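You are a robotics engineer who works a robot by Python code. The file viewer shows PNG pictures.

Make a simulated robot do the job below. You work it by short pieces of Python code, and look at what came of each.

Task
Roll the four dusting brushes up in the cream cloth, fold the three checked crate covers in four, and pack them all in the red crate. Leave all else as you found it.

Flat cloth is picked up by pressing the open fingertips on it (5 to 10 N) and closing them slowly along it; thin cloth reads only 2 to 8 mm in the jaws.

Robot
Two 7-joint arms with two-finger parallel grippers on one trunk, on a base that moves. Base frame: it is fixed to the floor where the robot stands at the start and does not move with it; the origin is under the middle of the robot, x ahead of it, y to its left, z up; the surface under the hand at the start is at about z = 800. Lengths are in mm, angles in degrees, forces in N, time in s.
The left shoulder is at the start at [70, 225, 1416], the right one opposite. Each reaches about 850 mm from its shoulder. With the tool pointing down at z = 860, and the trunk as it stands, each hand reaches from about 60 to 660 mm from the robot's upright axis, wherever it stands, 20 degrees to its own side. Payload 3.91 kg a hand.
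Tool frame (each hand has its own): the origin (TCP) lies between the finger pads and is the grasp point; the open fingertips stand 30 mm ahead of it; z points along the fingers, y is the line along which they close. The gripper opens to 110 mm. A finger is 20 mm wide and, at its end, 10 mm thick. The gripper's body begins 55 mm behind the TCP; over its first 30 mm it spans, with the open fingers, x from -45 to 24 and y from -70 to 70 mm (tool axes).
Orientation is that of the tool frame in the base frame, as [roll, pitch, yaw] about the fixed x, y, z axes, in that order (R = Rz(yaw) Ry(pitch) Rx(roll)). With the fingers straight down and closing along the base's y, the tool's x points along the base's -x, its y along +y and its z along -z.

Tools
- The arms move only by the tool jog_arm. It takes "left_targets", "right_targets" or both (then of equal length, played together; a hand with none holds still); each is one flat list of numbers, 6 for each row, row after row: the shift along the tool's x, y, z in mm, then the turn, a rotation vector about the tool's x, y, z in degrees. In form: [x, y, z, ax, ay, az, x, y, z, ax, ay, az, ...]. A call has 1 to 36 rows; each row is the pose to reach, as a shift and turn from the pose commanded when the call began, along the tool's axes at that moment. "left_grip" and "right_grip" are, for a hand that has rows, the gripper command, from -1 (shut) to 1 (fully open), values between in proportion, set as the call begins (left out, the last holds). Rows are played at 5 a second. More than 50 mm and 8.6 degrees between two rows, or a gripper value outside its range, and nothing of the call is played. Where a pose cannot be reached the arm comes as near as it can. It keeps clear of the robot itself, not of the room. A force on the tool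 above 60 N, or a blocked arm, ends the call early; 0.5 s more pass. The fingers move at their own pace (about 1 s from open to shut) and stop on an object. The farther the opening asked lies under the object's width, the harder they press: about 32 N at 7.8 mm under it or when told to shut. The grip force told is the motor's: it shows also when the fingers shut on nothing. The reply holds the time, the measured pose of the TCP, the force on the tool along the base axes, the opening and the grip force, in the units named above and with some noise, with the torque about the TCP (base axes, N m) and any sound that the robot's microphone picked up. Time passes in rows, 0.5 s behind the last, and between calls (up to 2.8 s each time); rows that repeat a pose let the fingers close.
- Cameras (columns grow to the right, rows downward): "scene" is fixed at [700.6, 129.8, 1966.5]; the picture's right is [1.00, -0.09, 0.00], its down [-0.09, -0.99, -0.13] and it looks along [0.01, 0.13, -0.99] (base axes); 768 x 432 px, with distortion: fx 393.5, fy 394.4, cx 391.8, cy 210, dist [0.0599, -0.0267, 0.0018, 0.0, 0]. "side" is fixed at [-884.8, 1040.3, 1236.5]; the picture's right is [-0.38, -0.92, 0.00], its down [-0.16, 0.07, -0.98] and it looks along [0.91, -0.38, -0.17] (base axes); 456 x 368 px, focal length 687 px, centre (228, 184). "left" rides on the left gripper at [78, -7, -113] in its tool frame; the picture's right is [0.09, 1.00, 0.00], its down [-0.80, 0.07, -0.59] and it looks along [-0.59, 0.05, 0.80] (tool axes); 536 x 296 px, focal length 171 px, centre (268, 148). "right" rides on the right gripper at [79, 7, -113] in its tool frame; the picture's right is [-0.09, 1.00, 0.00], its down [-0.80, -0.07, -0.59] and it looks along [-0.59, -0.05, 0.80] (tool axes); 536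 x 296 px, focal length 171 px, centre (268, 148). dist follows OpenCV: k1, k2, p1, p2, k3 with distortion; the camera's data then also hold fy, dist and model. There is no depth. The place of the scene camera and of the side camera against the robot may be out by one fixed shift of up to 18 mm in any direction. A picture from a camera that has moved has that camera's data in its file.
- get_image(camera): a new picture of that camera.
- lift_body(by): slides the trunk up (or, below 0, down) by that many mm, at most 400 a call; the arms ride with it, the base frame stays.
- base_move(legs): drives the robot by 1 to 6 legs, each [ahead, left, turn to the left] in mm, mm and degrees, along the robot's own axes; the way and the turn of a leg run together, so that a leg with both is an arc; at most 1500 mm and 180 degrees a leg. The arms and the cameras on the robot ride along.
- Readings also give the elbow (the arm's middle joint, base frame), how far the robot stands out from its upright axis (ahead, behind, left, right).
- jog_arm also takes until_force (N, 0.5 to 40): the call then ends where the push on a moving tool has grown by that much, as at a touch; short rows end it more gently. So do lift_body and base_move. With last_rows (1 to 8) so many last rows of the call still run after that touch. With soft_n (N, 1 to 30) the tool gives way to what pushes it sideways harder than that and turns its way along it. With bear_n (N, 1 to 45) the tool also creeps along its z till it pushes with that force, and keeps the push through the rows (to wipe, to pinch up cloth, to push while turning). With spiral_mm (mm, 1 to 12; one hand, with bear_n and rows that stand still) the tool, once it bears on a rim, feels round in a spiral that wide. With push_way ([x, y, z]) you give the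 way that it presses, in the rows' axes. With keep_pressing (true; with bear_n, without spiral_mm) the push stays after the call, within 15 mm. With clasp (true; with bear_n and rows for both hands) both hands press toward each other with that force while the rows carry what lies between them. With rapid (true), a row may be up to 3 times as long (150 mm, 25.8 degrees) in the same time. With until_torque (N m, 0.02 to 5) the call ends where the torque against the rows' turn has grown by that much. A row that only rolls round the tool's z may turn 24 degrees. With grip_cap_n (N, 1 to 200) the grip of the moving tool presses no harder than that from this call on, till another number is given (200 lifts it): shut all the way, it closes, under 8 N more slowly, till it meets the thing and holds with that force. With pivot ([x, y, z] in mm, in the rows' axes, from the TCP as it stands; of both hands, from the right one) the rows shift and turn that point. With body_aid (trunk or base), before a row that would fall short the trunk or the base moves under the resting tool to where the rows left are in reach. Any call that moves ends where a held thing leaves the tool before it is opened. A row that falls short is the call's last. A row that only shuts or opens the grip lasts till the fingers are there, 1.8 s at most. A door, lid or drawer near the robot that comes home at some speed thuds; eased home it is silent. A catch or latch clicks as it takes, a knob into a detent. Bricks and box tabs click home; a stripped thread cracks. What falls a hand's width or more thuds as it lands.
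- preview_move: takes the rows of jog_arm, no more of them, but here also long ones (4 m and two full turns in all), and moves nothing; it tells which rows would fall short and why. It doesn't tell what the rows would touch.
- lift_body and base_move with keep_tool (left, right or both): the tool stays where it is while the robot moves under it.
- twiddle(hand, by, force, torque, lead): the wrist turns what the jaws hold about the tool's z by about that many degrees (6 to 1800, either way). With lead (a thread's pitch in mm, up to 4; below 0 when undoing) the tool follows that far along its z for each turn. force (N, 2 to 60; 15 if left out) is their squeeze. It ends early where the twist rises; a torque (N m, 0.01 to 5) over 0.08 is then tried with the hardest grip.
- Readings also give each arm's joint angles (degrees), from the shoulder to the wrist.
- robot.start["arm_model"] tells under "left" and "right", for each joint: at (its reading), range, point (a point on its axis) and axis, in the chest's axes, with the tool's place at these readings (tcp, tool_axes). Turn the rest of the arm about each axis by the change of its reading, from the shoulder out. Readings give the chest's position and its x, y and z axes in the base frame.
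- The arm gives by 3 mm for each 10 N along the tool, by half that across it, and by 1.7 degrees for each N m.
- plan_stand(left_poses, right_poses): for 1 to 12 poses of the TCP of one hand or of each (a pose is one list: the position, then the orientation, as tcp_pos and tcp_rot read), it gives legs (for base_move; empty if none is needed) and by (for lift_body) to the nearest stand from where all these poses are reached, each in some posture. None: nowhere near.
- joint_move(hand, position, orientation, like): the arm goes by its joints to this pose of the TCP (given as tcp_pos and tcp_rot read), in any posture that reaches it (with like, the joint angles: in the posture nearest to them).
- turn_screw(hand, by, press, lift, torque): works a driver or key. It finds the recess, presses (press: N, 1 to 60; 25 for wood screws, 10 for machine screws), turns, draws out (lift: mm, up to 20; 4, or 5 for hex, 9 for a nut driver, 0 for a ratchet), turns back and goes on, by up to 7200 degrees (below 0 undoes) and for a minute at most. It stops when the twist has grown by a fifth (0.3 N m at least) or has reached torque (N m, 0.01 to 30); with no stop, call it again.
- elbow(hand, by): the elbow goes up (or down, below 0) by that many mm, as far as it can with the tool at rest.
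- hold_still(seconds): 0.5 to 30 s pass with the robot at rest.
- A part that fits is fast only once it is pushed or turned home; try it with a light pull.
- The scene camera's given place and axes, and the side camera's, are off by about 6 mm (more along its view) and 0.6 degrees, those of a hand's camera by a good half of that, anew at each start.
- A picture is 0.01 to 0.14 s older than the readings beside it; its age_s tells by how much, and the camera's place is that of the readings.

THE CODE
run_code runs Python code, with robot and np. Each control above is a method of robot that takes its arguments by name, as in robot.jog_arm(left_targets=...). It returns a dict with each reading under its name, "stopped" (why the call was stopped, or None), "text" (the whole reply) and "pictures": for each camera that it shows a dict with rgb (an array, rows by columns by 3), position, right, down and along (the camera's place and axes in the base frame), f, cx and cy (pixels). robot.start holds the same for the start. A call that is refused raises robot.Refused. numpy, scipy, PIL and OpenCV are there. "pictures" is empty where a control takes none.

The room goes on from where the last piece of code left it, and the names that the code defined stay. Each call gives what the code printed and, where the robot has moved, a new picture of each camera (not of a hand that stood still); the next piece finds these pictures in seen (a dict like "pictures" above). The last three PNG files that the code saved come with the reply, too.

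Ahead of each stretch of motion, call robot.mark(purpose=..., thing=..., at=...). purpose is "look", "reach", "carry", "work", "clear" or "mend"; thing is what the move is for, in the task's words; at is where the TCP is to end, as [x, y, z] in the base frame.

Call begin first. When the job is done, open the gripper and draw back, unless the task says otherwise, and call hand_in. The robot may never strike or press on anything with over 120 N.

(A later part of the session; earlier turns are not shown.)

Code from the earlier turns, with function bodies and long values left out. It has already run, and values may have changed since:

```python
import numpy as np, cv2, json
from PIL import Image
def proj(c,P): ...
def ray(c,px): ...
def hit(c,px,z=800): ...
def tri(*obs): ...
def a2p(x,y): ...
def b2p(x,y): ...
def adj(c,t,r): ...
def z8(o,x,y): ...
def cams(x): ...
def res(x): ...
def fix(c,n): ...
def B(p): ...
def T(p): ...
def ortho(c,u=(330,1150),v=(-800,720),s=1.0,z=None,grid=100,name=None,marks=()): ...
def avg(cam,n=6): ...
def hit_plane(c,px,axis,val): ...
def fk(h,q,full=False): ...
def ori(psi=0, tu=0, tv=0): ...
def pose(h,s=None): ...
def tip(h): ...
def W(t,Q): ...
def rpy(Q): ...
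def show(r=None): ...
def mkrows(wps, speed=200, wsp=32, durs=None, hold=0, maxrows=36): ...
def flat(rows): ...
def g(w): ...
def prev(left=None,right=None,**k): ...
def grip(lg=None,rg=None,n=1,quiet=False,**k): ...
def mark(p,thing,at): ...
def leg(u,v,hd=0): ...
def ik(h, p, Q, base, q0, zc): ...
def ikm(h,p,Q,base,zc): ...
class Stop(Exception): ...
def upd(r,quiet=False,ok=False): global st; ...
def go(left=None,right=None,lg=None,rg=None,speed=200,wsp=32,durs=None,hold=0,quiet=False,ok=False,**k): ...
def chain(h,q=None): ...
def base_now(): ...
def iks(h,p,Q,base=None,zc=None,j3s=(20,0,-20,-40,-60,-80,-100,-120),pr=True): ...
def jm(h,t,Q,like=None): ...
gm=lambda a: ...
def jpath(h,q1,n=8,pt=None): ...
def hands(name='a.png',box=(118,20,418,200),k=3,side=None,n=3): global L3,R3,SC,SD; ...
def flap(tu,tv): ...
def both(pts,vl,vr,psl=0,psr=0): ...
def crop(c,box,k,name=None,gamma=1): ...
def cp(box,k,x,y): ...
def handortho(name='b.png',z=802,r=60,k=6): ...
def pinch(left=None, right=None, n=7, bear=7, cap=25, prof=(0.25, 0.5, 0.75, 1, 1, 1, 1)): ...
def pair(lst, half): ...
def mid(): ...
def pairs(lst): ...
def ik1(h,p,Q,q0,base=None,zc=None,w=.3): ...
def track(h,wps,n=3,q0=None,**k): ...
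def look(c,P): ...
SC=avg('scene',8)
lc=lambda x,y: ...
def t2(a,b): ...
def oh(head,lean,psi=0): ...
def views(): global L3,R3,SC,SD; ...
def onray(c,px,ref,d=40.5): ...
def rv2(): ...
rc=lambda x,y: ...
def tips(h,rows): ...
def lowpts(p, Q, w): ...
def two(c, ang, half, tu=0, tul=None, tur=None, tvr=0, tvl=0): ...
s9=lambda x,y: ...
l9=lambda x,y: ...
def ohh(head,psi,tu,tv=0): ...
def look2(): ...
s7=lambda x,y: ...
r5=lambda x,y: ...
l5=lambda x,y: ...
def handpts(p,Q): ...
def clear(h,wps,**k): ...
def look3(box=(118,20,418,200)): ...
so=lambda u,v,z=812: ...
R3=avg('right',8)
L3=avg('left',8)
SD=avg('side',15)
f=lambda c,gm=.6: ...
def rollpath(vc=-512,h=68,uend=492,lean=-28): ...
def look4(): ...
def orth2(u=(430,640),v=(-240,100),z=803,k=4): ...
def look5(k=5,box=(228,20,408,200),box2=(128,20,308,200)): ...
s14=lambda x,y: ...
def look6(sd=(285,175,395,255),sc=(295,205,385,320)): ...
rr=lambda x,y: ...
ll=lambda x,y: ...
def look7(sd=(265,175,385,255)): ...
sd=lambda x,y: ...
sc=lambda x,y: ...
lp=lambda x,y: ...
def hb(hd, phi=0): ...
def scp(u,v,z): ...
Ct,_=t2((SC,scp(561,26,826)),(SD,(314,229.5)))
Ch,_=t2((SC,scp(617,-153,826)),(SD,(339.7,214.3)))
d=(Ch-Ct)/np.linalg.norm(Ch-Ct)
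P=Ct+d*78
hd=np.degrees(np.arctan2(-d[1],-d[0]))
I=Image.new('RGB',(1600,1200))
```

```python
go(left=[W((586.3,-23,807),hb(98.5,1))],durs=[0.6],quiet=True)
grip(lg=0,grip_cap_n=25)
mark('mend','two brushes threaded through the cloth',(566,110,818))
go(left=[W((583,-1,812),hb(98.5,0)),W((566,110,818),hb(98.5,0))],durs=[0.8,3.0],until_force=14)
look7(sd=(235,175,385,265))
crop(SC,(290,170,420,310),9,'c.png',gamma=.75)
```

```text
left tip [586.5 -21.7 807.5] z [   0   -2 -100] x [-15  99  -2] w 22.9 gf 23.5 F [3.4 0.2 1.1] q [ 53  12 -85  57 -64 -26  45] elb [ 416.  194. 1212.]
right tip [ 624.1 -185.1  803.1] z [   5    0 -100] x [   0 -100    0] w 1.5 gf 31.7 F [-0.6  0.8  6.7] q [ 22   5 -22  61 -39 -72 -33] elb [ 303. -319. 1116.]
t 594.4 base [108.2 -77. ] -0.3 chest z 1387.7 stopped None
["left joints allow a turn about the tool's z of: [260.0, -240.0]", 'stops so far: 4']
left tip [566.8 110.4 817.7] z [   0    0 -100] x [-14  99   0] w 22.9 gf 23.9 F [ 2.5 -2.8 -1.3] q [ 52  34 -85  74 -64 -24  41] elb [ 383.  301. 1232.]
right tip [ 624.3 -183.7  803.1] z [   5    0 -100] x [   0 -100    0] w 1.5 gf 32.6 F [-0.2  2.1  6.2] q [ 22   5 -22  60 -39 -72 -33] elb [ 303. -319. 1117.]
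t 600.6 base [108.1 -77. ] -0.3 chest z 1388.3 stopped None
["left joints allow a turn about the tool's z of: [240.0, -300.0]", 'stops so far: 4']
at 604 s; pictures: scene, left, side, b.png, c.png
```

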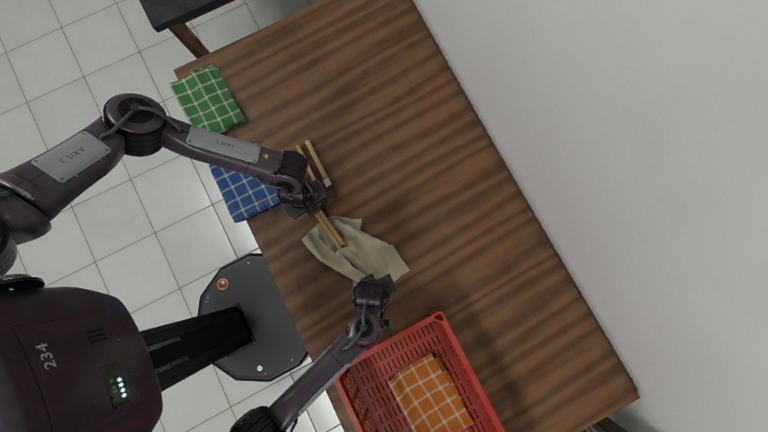

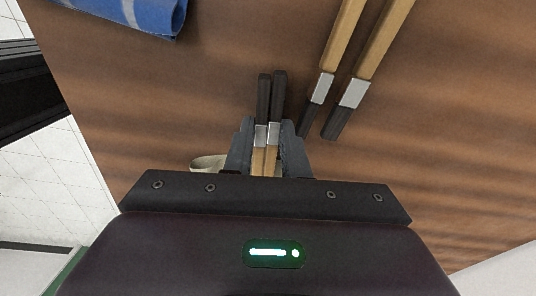

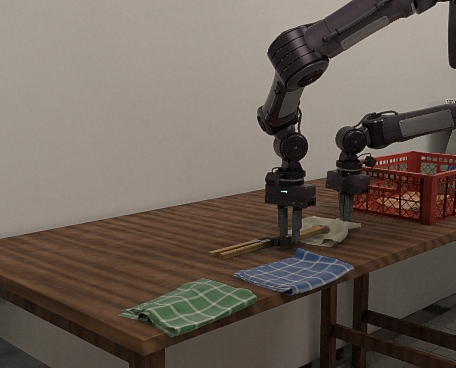

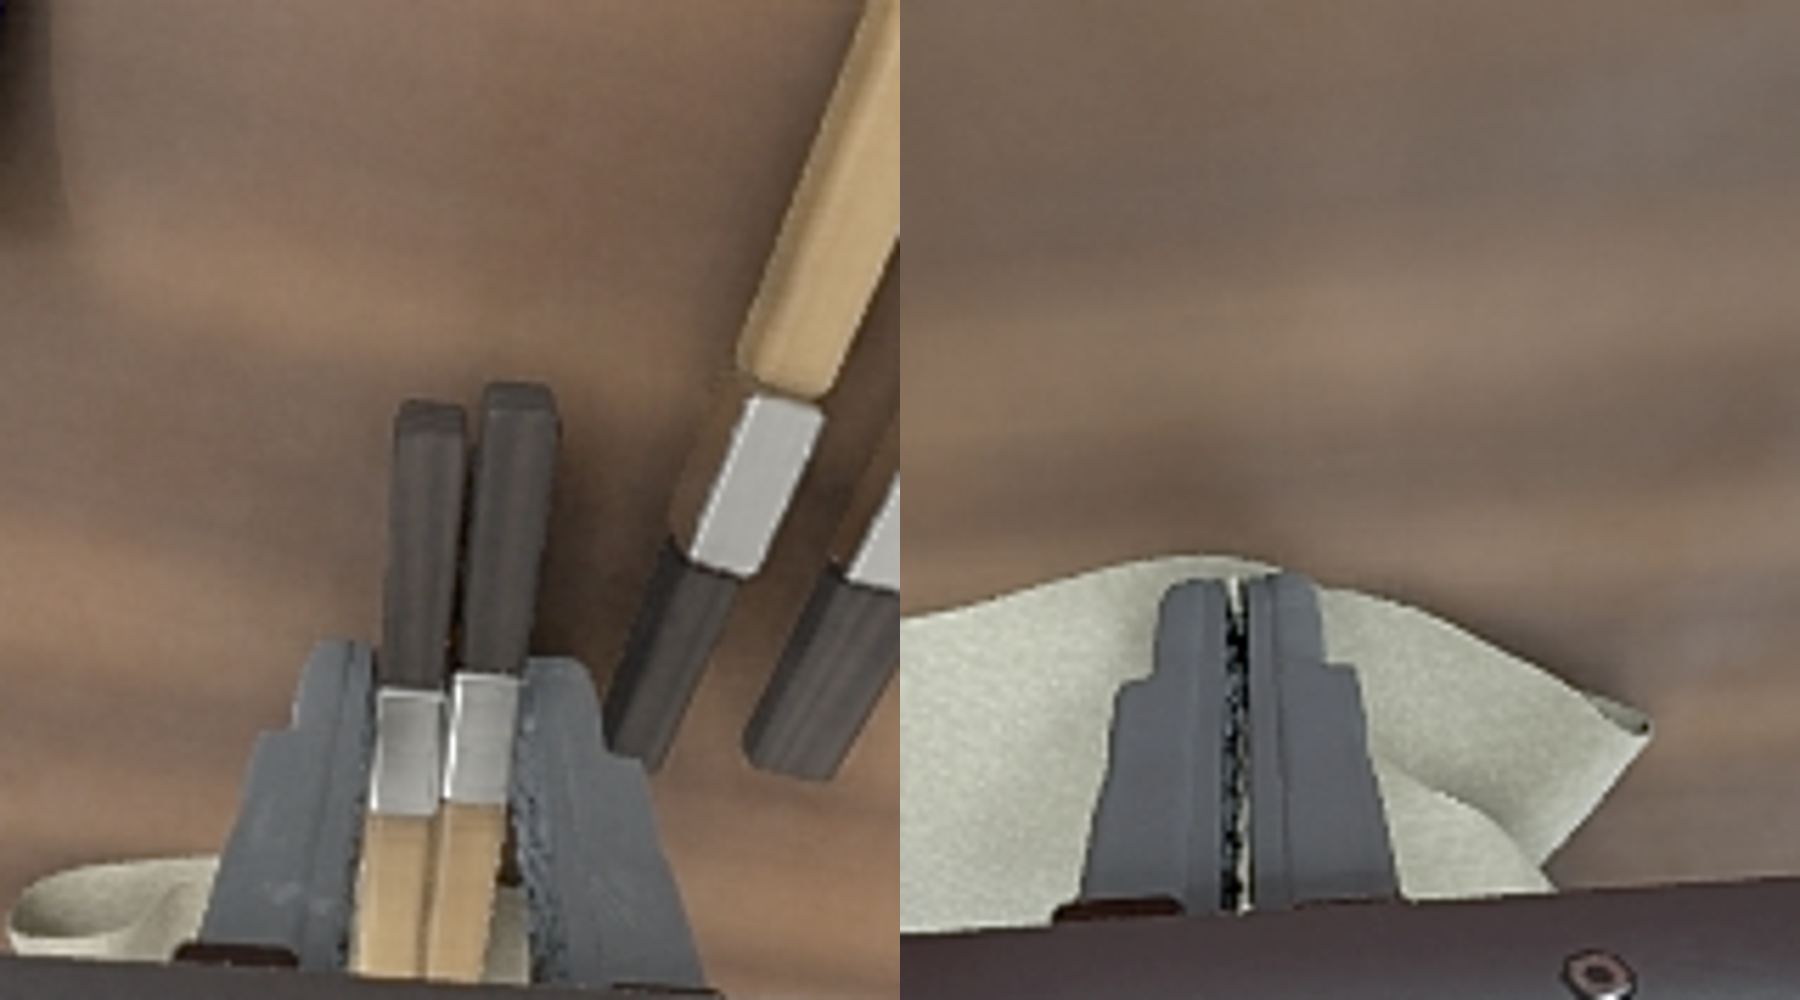

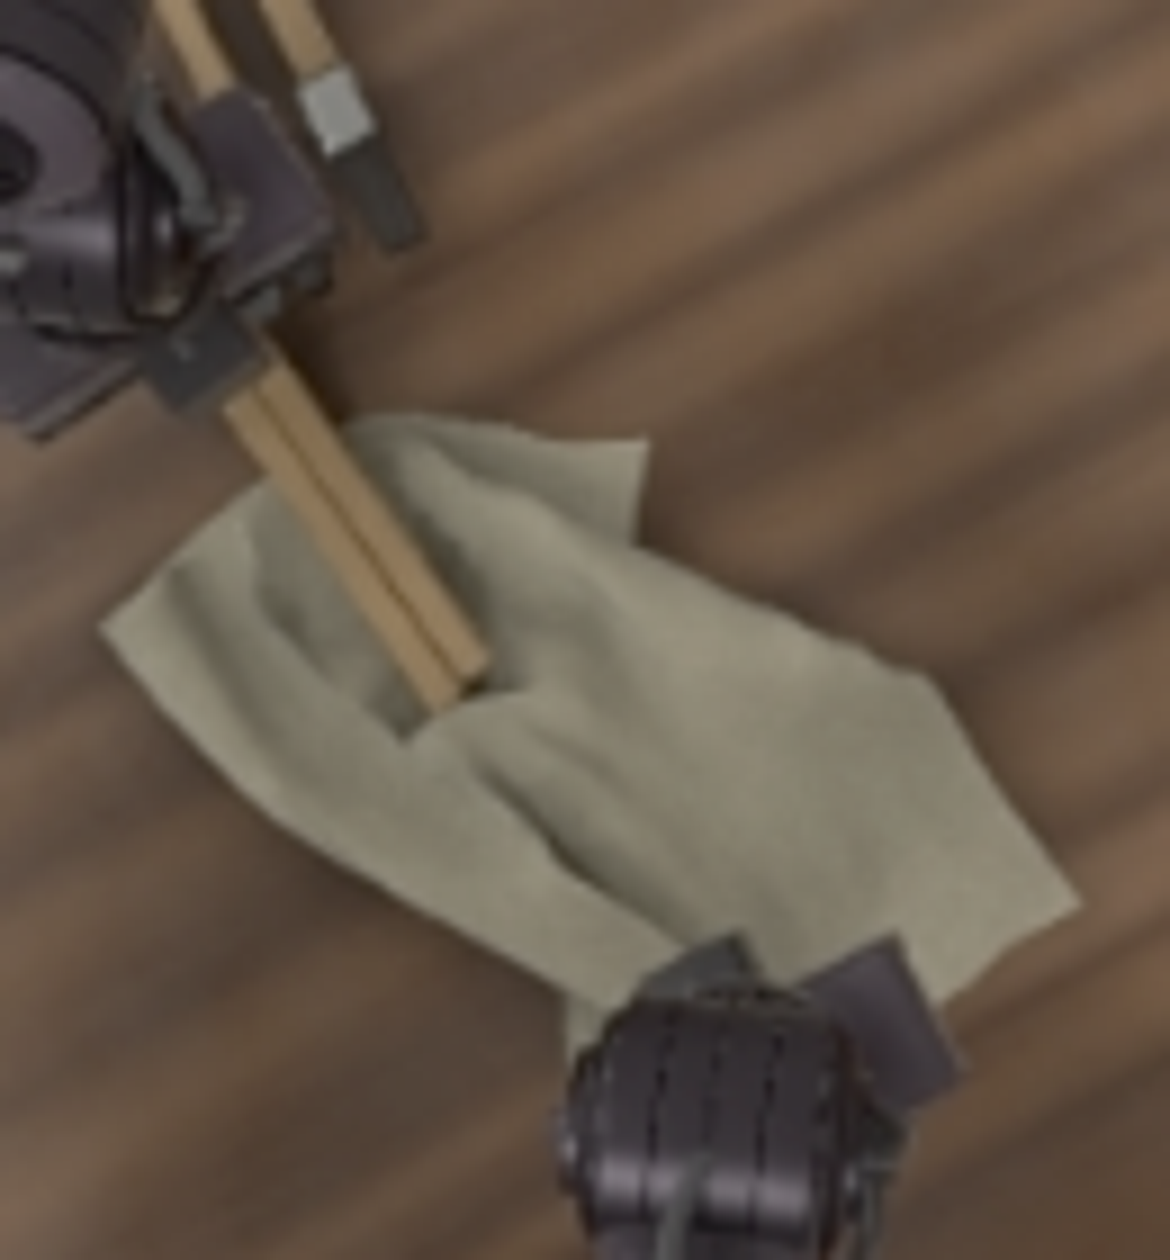

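```python
mark('mend','two brushes (set beside the cloth)',(558,252,806))
go(left=[W((562,160,828),hb(95,0)),W((558,240,824),hb(90.5,0)),W((558,252,806),hb(90,0))],
   right=[W((612,-186,835),ori(90,5,0)),W((540,-196,845),ori(90,7,0)),W((505,-198,832),ori(90,8,0))],durs=[0.5,0.6,0.6])
views()
I=Image.new('RGB',(1600,1250))
I.paste(ortho(SC,(480,740),(-230,90),4.8,z=808,grid=20),(0,0))
I.save('a.png')
crop(SD,(200,185,395,275),9,'c.png',gamma=.65)
```

```text
left tip [557.7 251.4 807.2] z [   0    0 -100] x [ -1 100   0] w 22.9 gf 23.1 F [ 3.3 -3.3  2.2] q [ 51  50 -86  73 -56 -15  18] elb [ 340.  365. 1258.]
right tip [ 503.5 -198.9  829.7] z [ 14   0 -99] x [   0 -100    0] w 1.5 gf 31.6 F [ 1.4  1.4 -0.8] q [ -3  15 -22  96 -43 -76 -23] elb [ 176. -374. 1097.]
t 606.2 base [108.2 -77. ] -0.3 chest z 1388.4 stopped None
["left joints allow a turn about the tool's z of: [220.0, -340.0]", "right joints allow a turn about the tool's z of: [200.0, -250.0]", 'stops so far: 4']
at 609 s; pictures: scene, right, left, side, a.png, c.png
```

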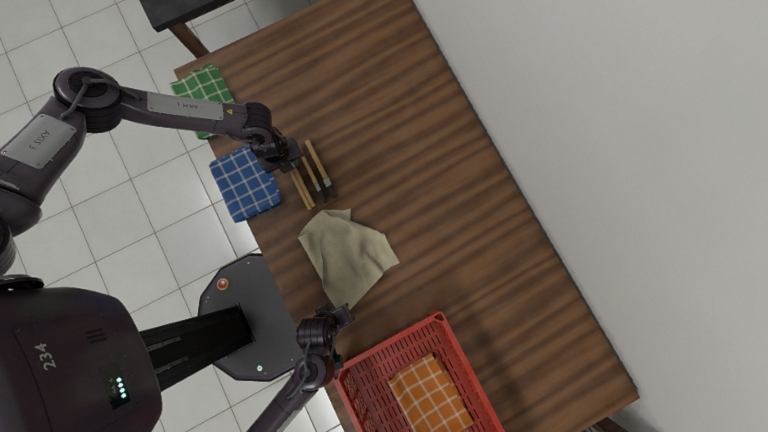

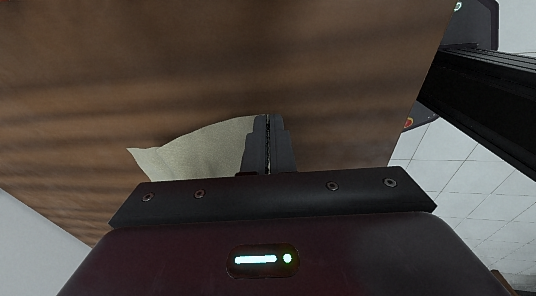

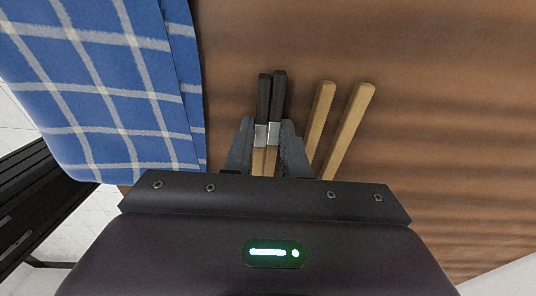

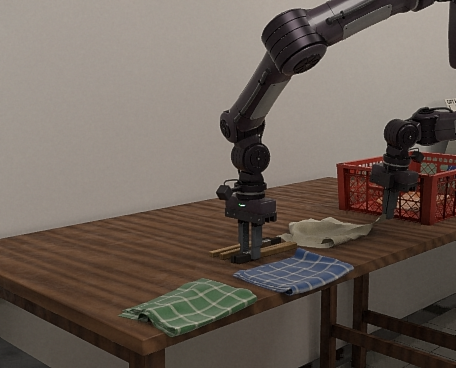

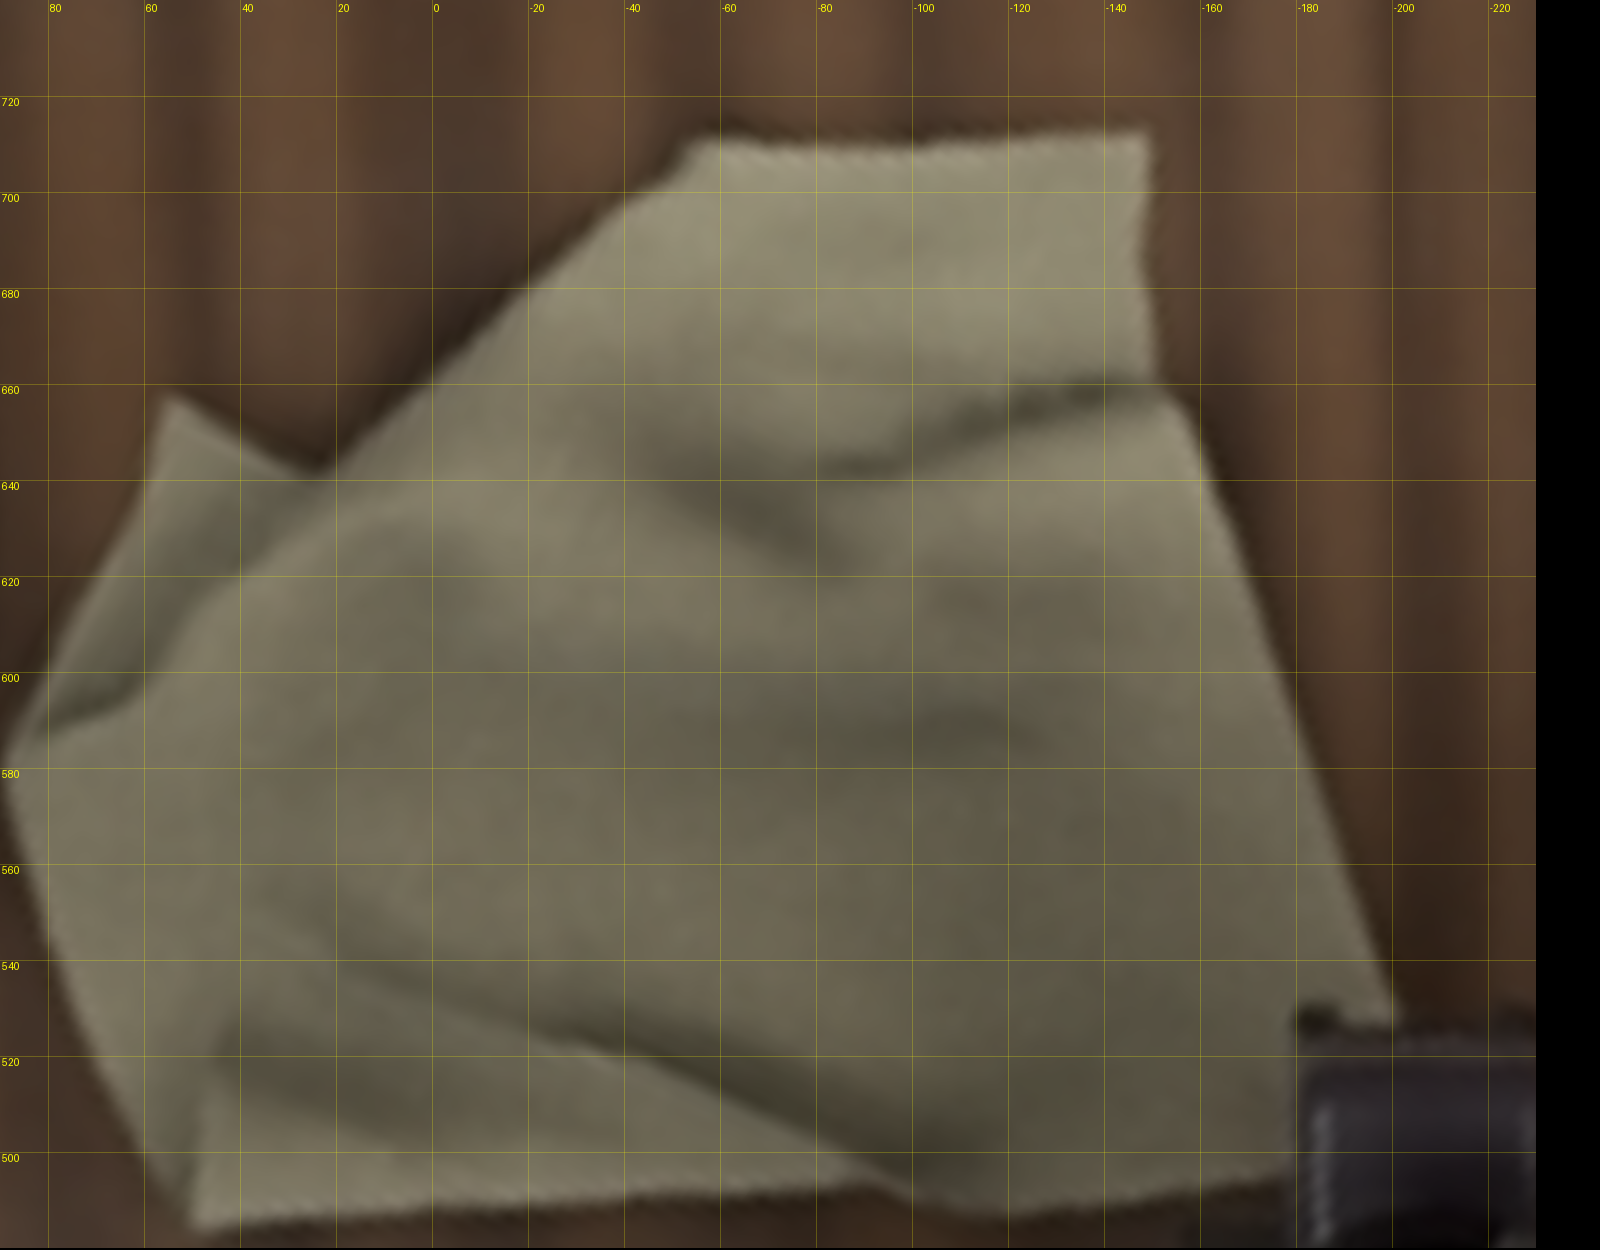

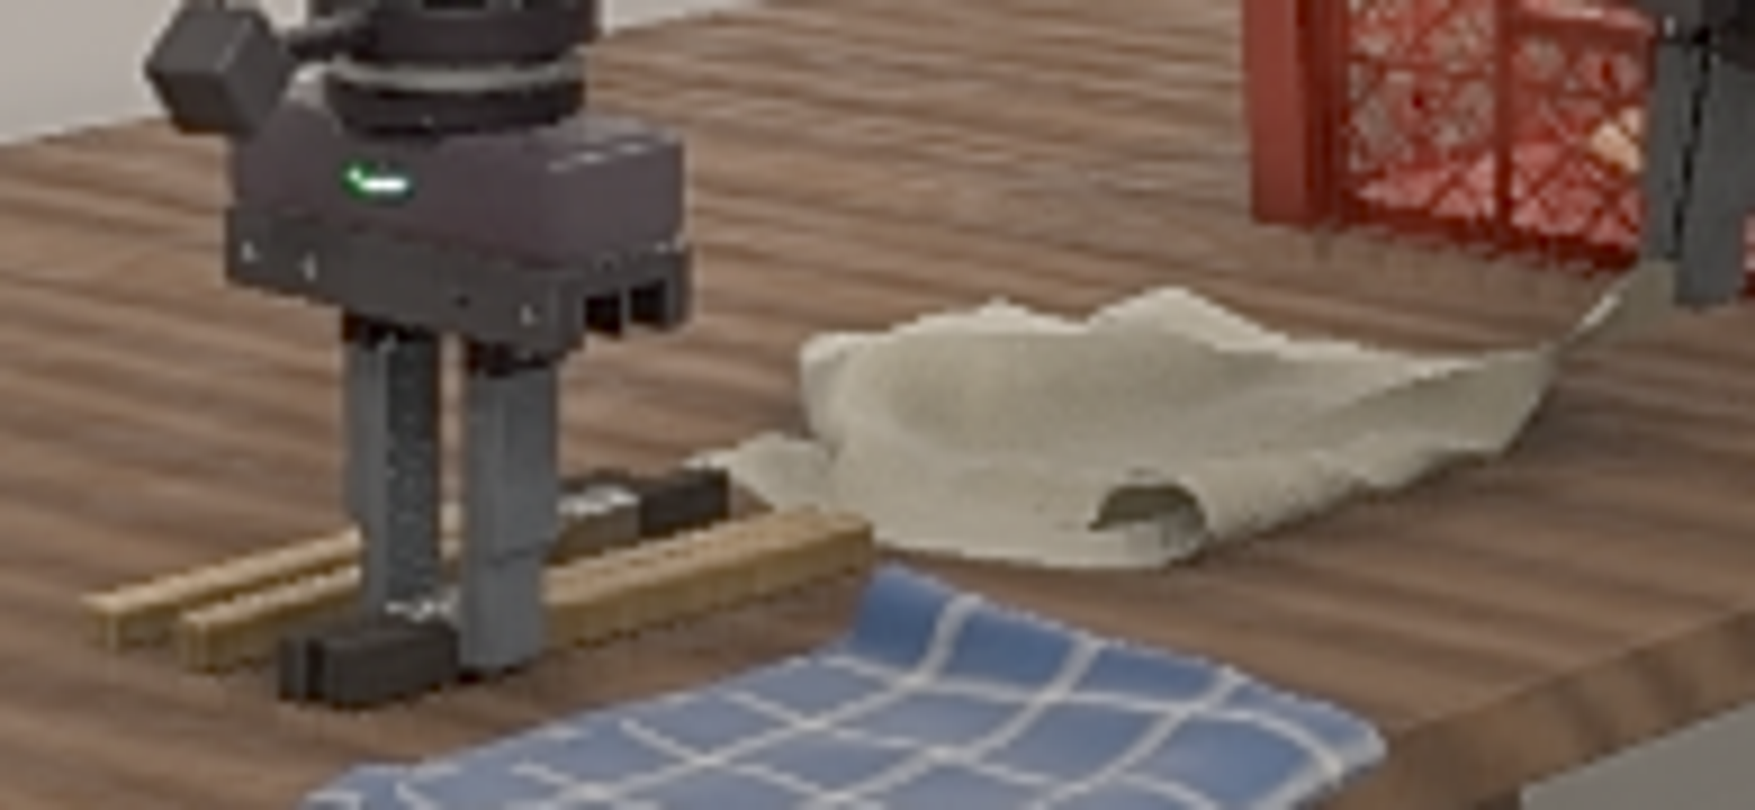

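```python
mark('mend','cream cloth (near left corner)',(536,30,835))
go(left=[W((558,252,808),hb(90,0)),W((557,246,850),hb(90,0))],lg=31,durs=[0.4,0.4],quiet=True)
go(left=[W((542,80,866),hb(96,0)),W((536,30,838),hb(100,0))],lg=36,durs=[0.8,0.6])
views();handortho('a.png',z=808);crop(L3,(168,20,368,190),7,'b.png',gamma=.65);crop(SD,(265,175,395,255),13,'c.png',gamma=.65)
```

```text
left tip [537.5  29.7 839. ] z [   0   -1 -100] x [-17  98  -1] w 35.9 gf 0.0 F [ 2.1 -0.6 -0.2] q [ 52  28 -85  80 -69 -30  55] elb [ 395.  270. 1222.]
right tip [ 503.7 -199.1  829.8] z [ 14   0 -99] x [   0 -100    0] w 1.5 gf 32.2 F [ 1.2  1.8 -1.1] q [ -3  15 -22  96 -43 -76 -23] elb [ 176. -372. 1096.]
t 614.0 base [108.2 -77. ] -0.3 chest z 1387.6 stopped None
["left joints allow a turn about the tool's z of: [260.0, -290.0]", 'stops so far: 4']
at 614 s; pictures: scene, left, side, a.png, b.png, c.png
```

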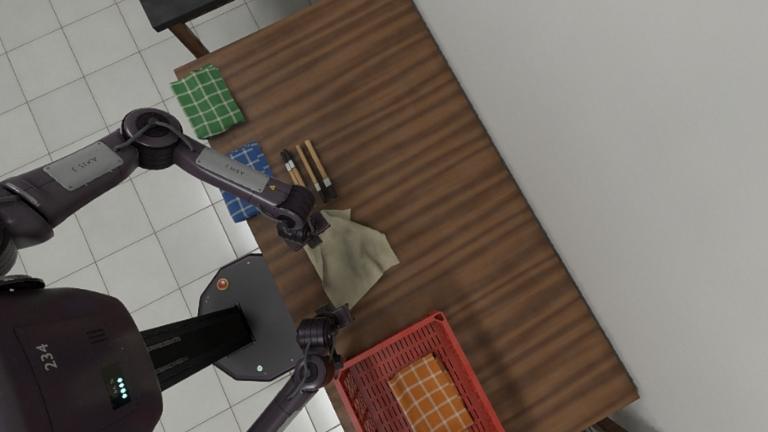

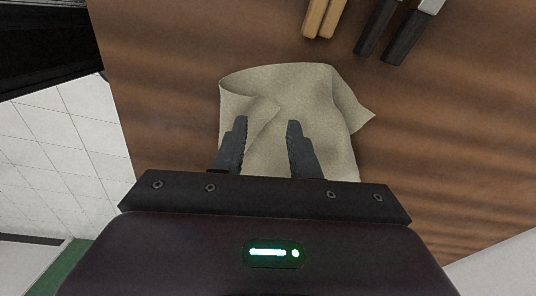

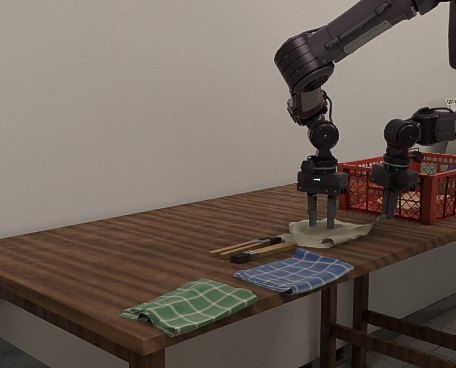

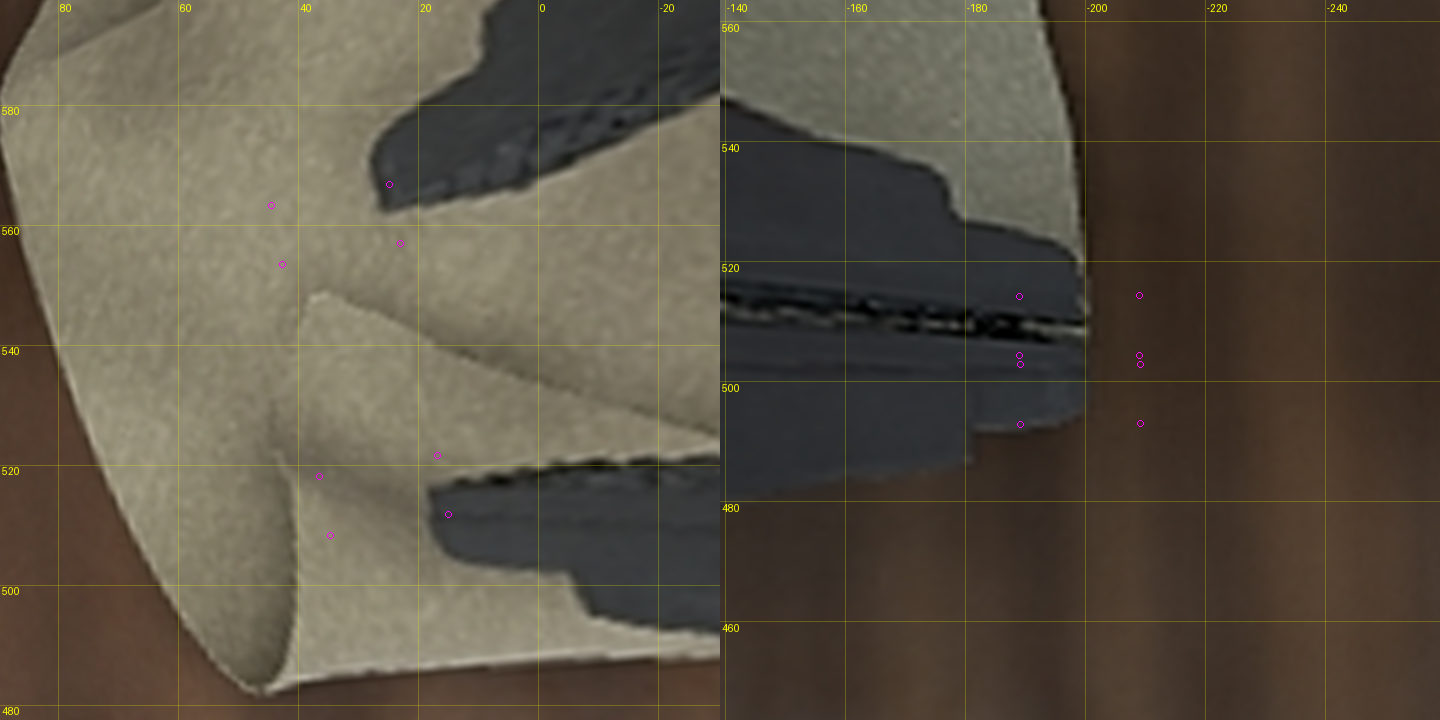

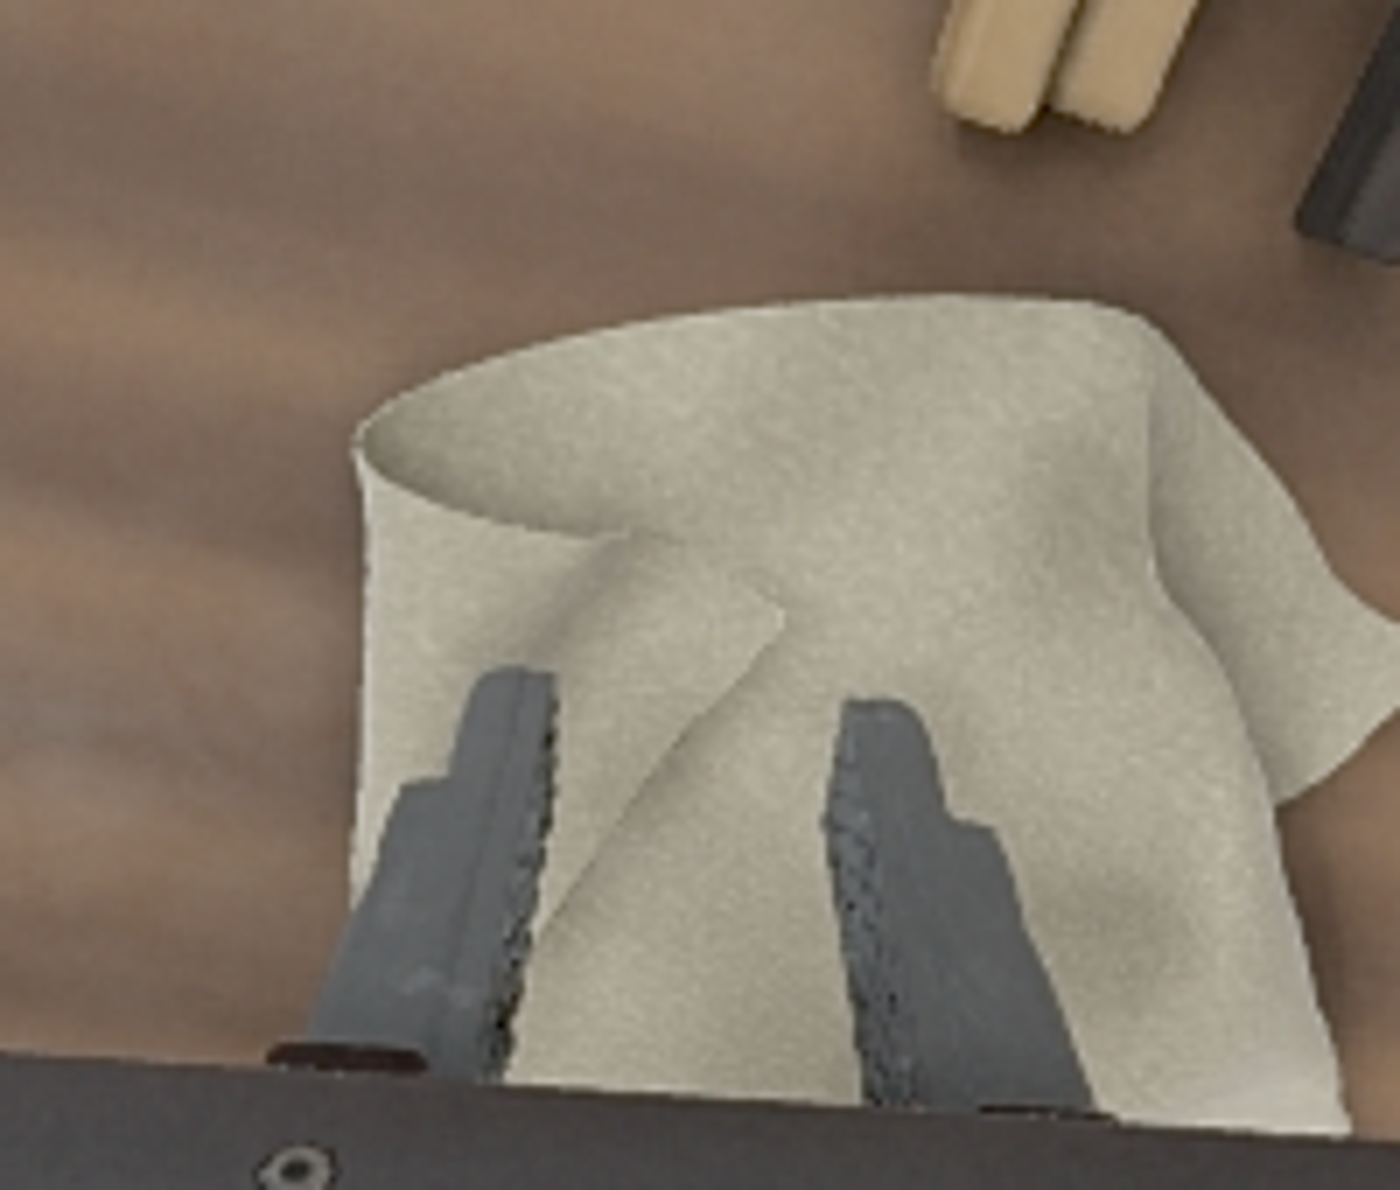

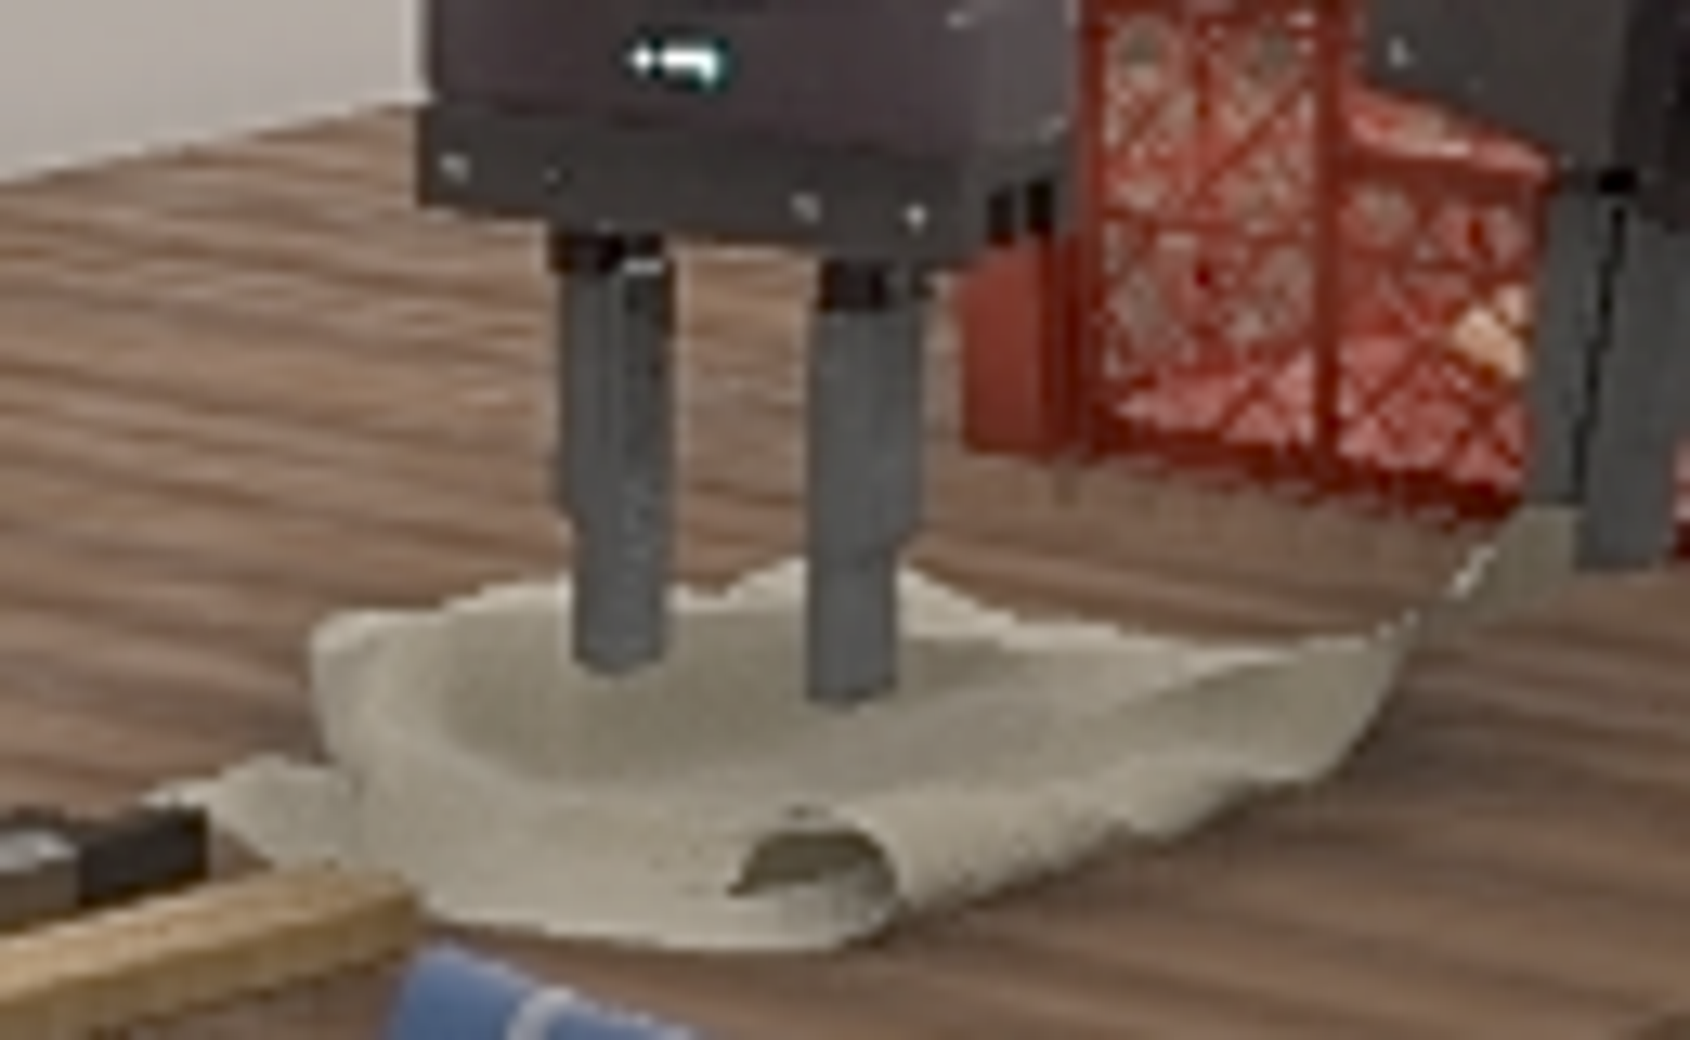

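```python
go(left=[W((539,26,820),hb(80,0)),W((539,26,803.8),hb(73,0))],durs=[0.7,0.6],hold=1)
views();handortho('a.png',z=806);crop(L3,(168,60,368,190),7,'b.png',gamma=.65)
```

```text
left tip [538.8  26.2 803.2] z [   0    0 -100] x [29 96  0] w 35.9 gf 0.0 F [ 1.1 -1.1  0.3] q [ 55  24 -94  74 -62 -25  28] elb [ 406.  253. 1223.]
right tip [ 503.6 -198.9  829.9] z [ 14   0 -99] x [   0 -100    0] w 1.5 gf 31.9 F [ 1.2  1.9 -1. ] q [ -3  15 -22  96 -43 -76 -23] elb [ 176. -372. 1095.]
t 615.8 base [108.2 -77. ] -0.3 chest z 1387.1 stopped None
["left joints allow a turn about the tool's z of: [230.0, -300.0]", 'stops so far: 4']
at 616 s; pictures: scene, left, side, a.png, b.png
```

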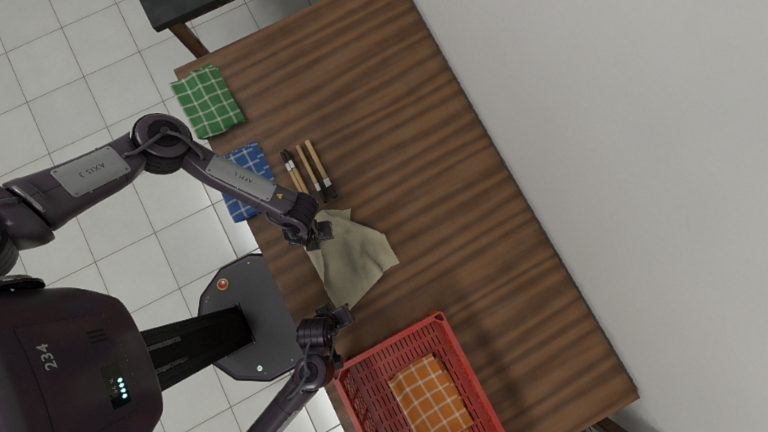

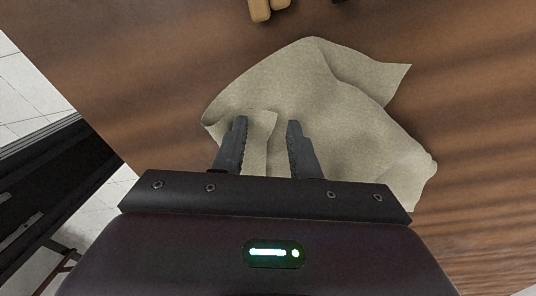

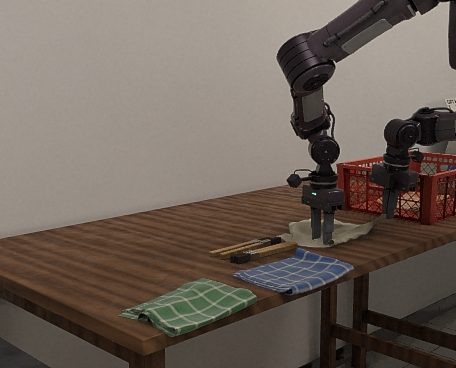

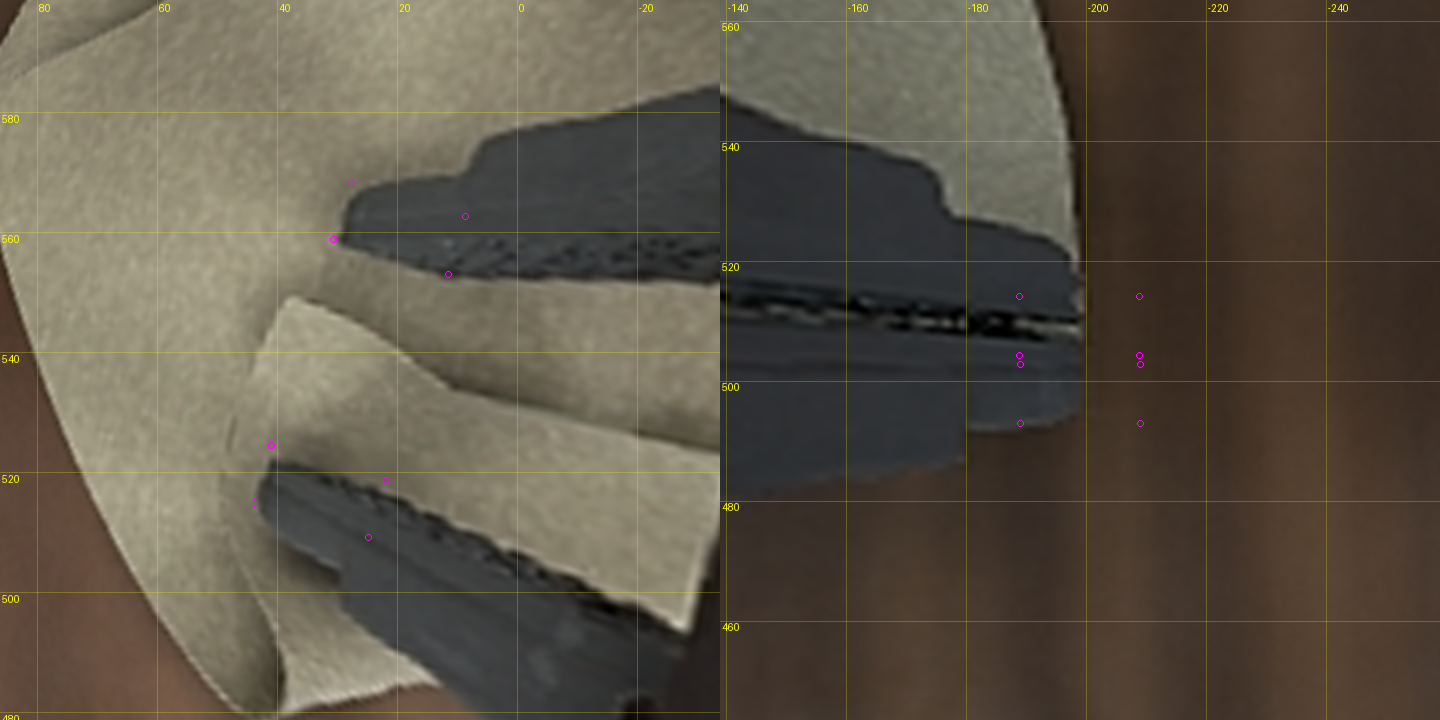

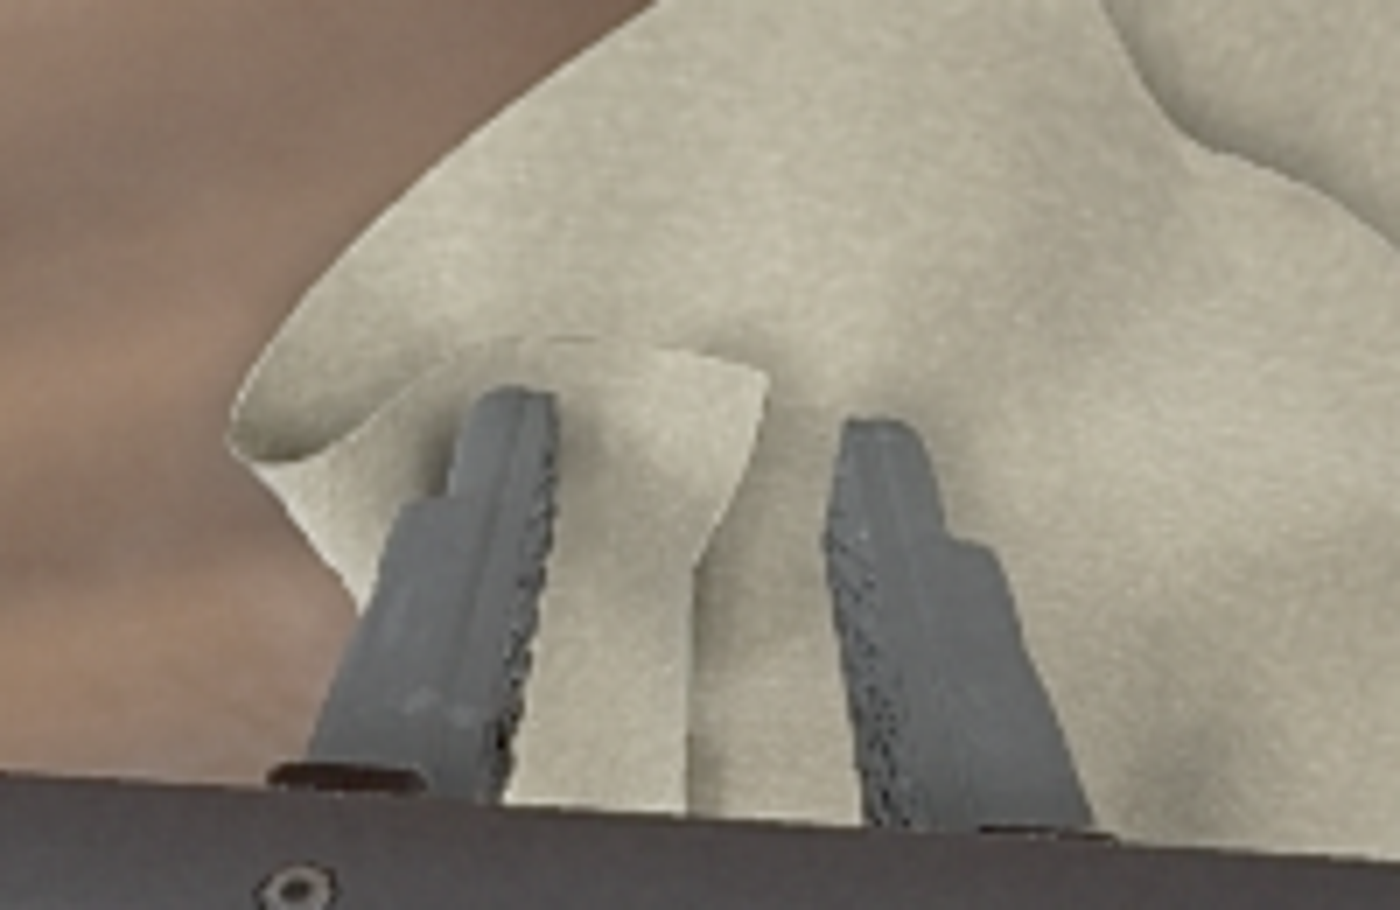

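```python
def closeon(left=None,right=None,cap=32,prof=(.3,.6,.9,1,1,1),quiet=False):
    a={}
    for h,s in (('left',left),('right',right)):
        if s is None: continue
        d=np.array(s,float)@pose(h)[1]
        a[h+'_targets']=[float(round(x,2)) for fq in prof for x in np.r_[d*fq,0,0,0]];a[h+'_grip']=-1.
    return upd(robot.jog_arm(**a,grip_cap_n=cap),quiet)
closeon(left=(-12,4,2.5))
mark('mend','cream cloth (spread it anew)',(500,42,875))
go(left=[W((522,32,835),hb(78,0)),W((505,40,875),ori(-90,10,0))],right=[W((504,-198,848),ori(90,10,0)),W((505,-198,875),ori(90,14,0))],durs=[0.5,0.6])
views();crop(SD,(265,165,405,255),12,'a.png',gamma=.65);crop(SC,(285,195,415,320),9,'c.png',gamma=.75);look5(box=(178,20,358,200),box2=(148,20,328,200))
```

```text
left tip [527.   30.2 805.9] z [   0    0 -100] x [29 96  0] w 1.8 gf 32.0 F [ 3.8 -2.  -1.6] q [ 54  26 -94  77 -62 -26  29] elb [ 401.  262. 1224.]
right tip [ 503.7 -199.   829.8] z [ 14   0 -99] x [   0 -100    0] w 1.5 gf 32.2 F [ 1.2  1.7 -1.1] q [ -3  15 -22  96 -43 -76 -23] elb [ 176. -372. 1095.]
t 617.1 base [108.2 -77. ] -0.3 chest z 1387.1 stopped None
["left joints allow a turn about the tool's z of: [230.0, -300.0]", 'stops so far: 4']
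left tip [504.7  39.8 875.1] z [ 17   1 -99] x [  1 100   1] w 1.8 gf 32.5 F [ 3.3 -2.1 -2.6] q [ 53  37 -89 102 -66 -41  55] elb [ 378.  315. 1238.]
right tip [ 505.4 -198.5  875. ] z [ 24   0 -97] x [   0 -100    0] w 1.5 gf 32.6 F [ 0.8  1.9 -1.7] q [ -6  19 -23 107 -42 -77 -20] elb [ 162. -391. 1101.]
t 618.8 base [108.1 -77. ] -0.3 chest z 1387.1 stopped None
["left joints allow a turn about the tool's z of: [250.0, -310.0]", "right joints allow a turn about the tool's z of: [220.0, -250.0]", 'stops so far: 4']
at 619 s; pictures: scene, right, left, side, a.png, c.png, b.png
```

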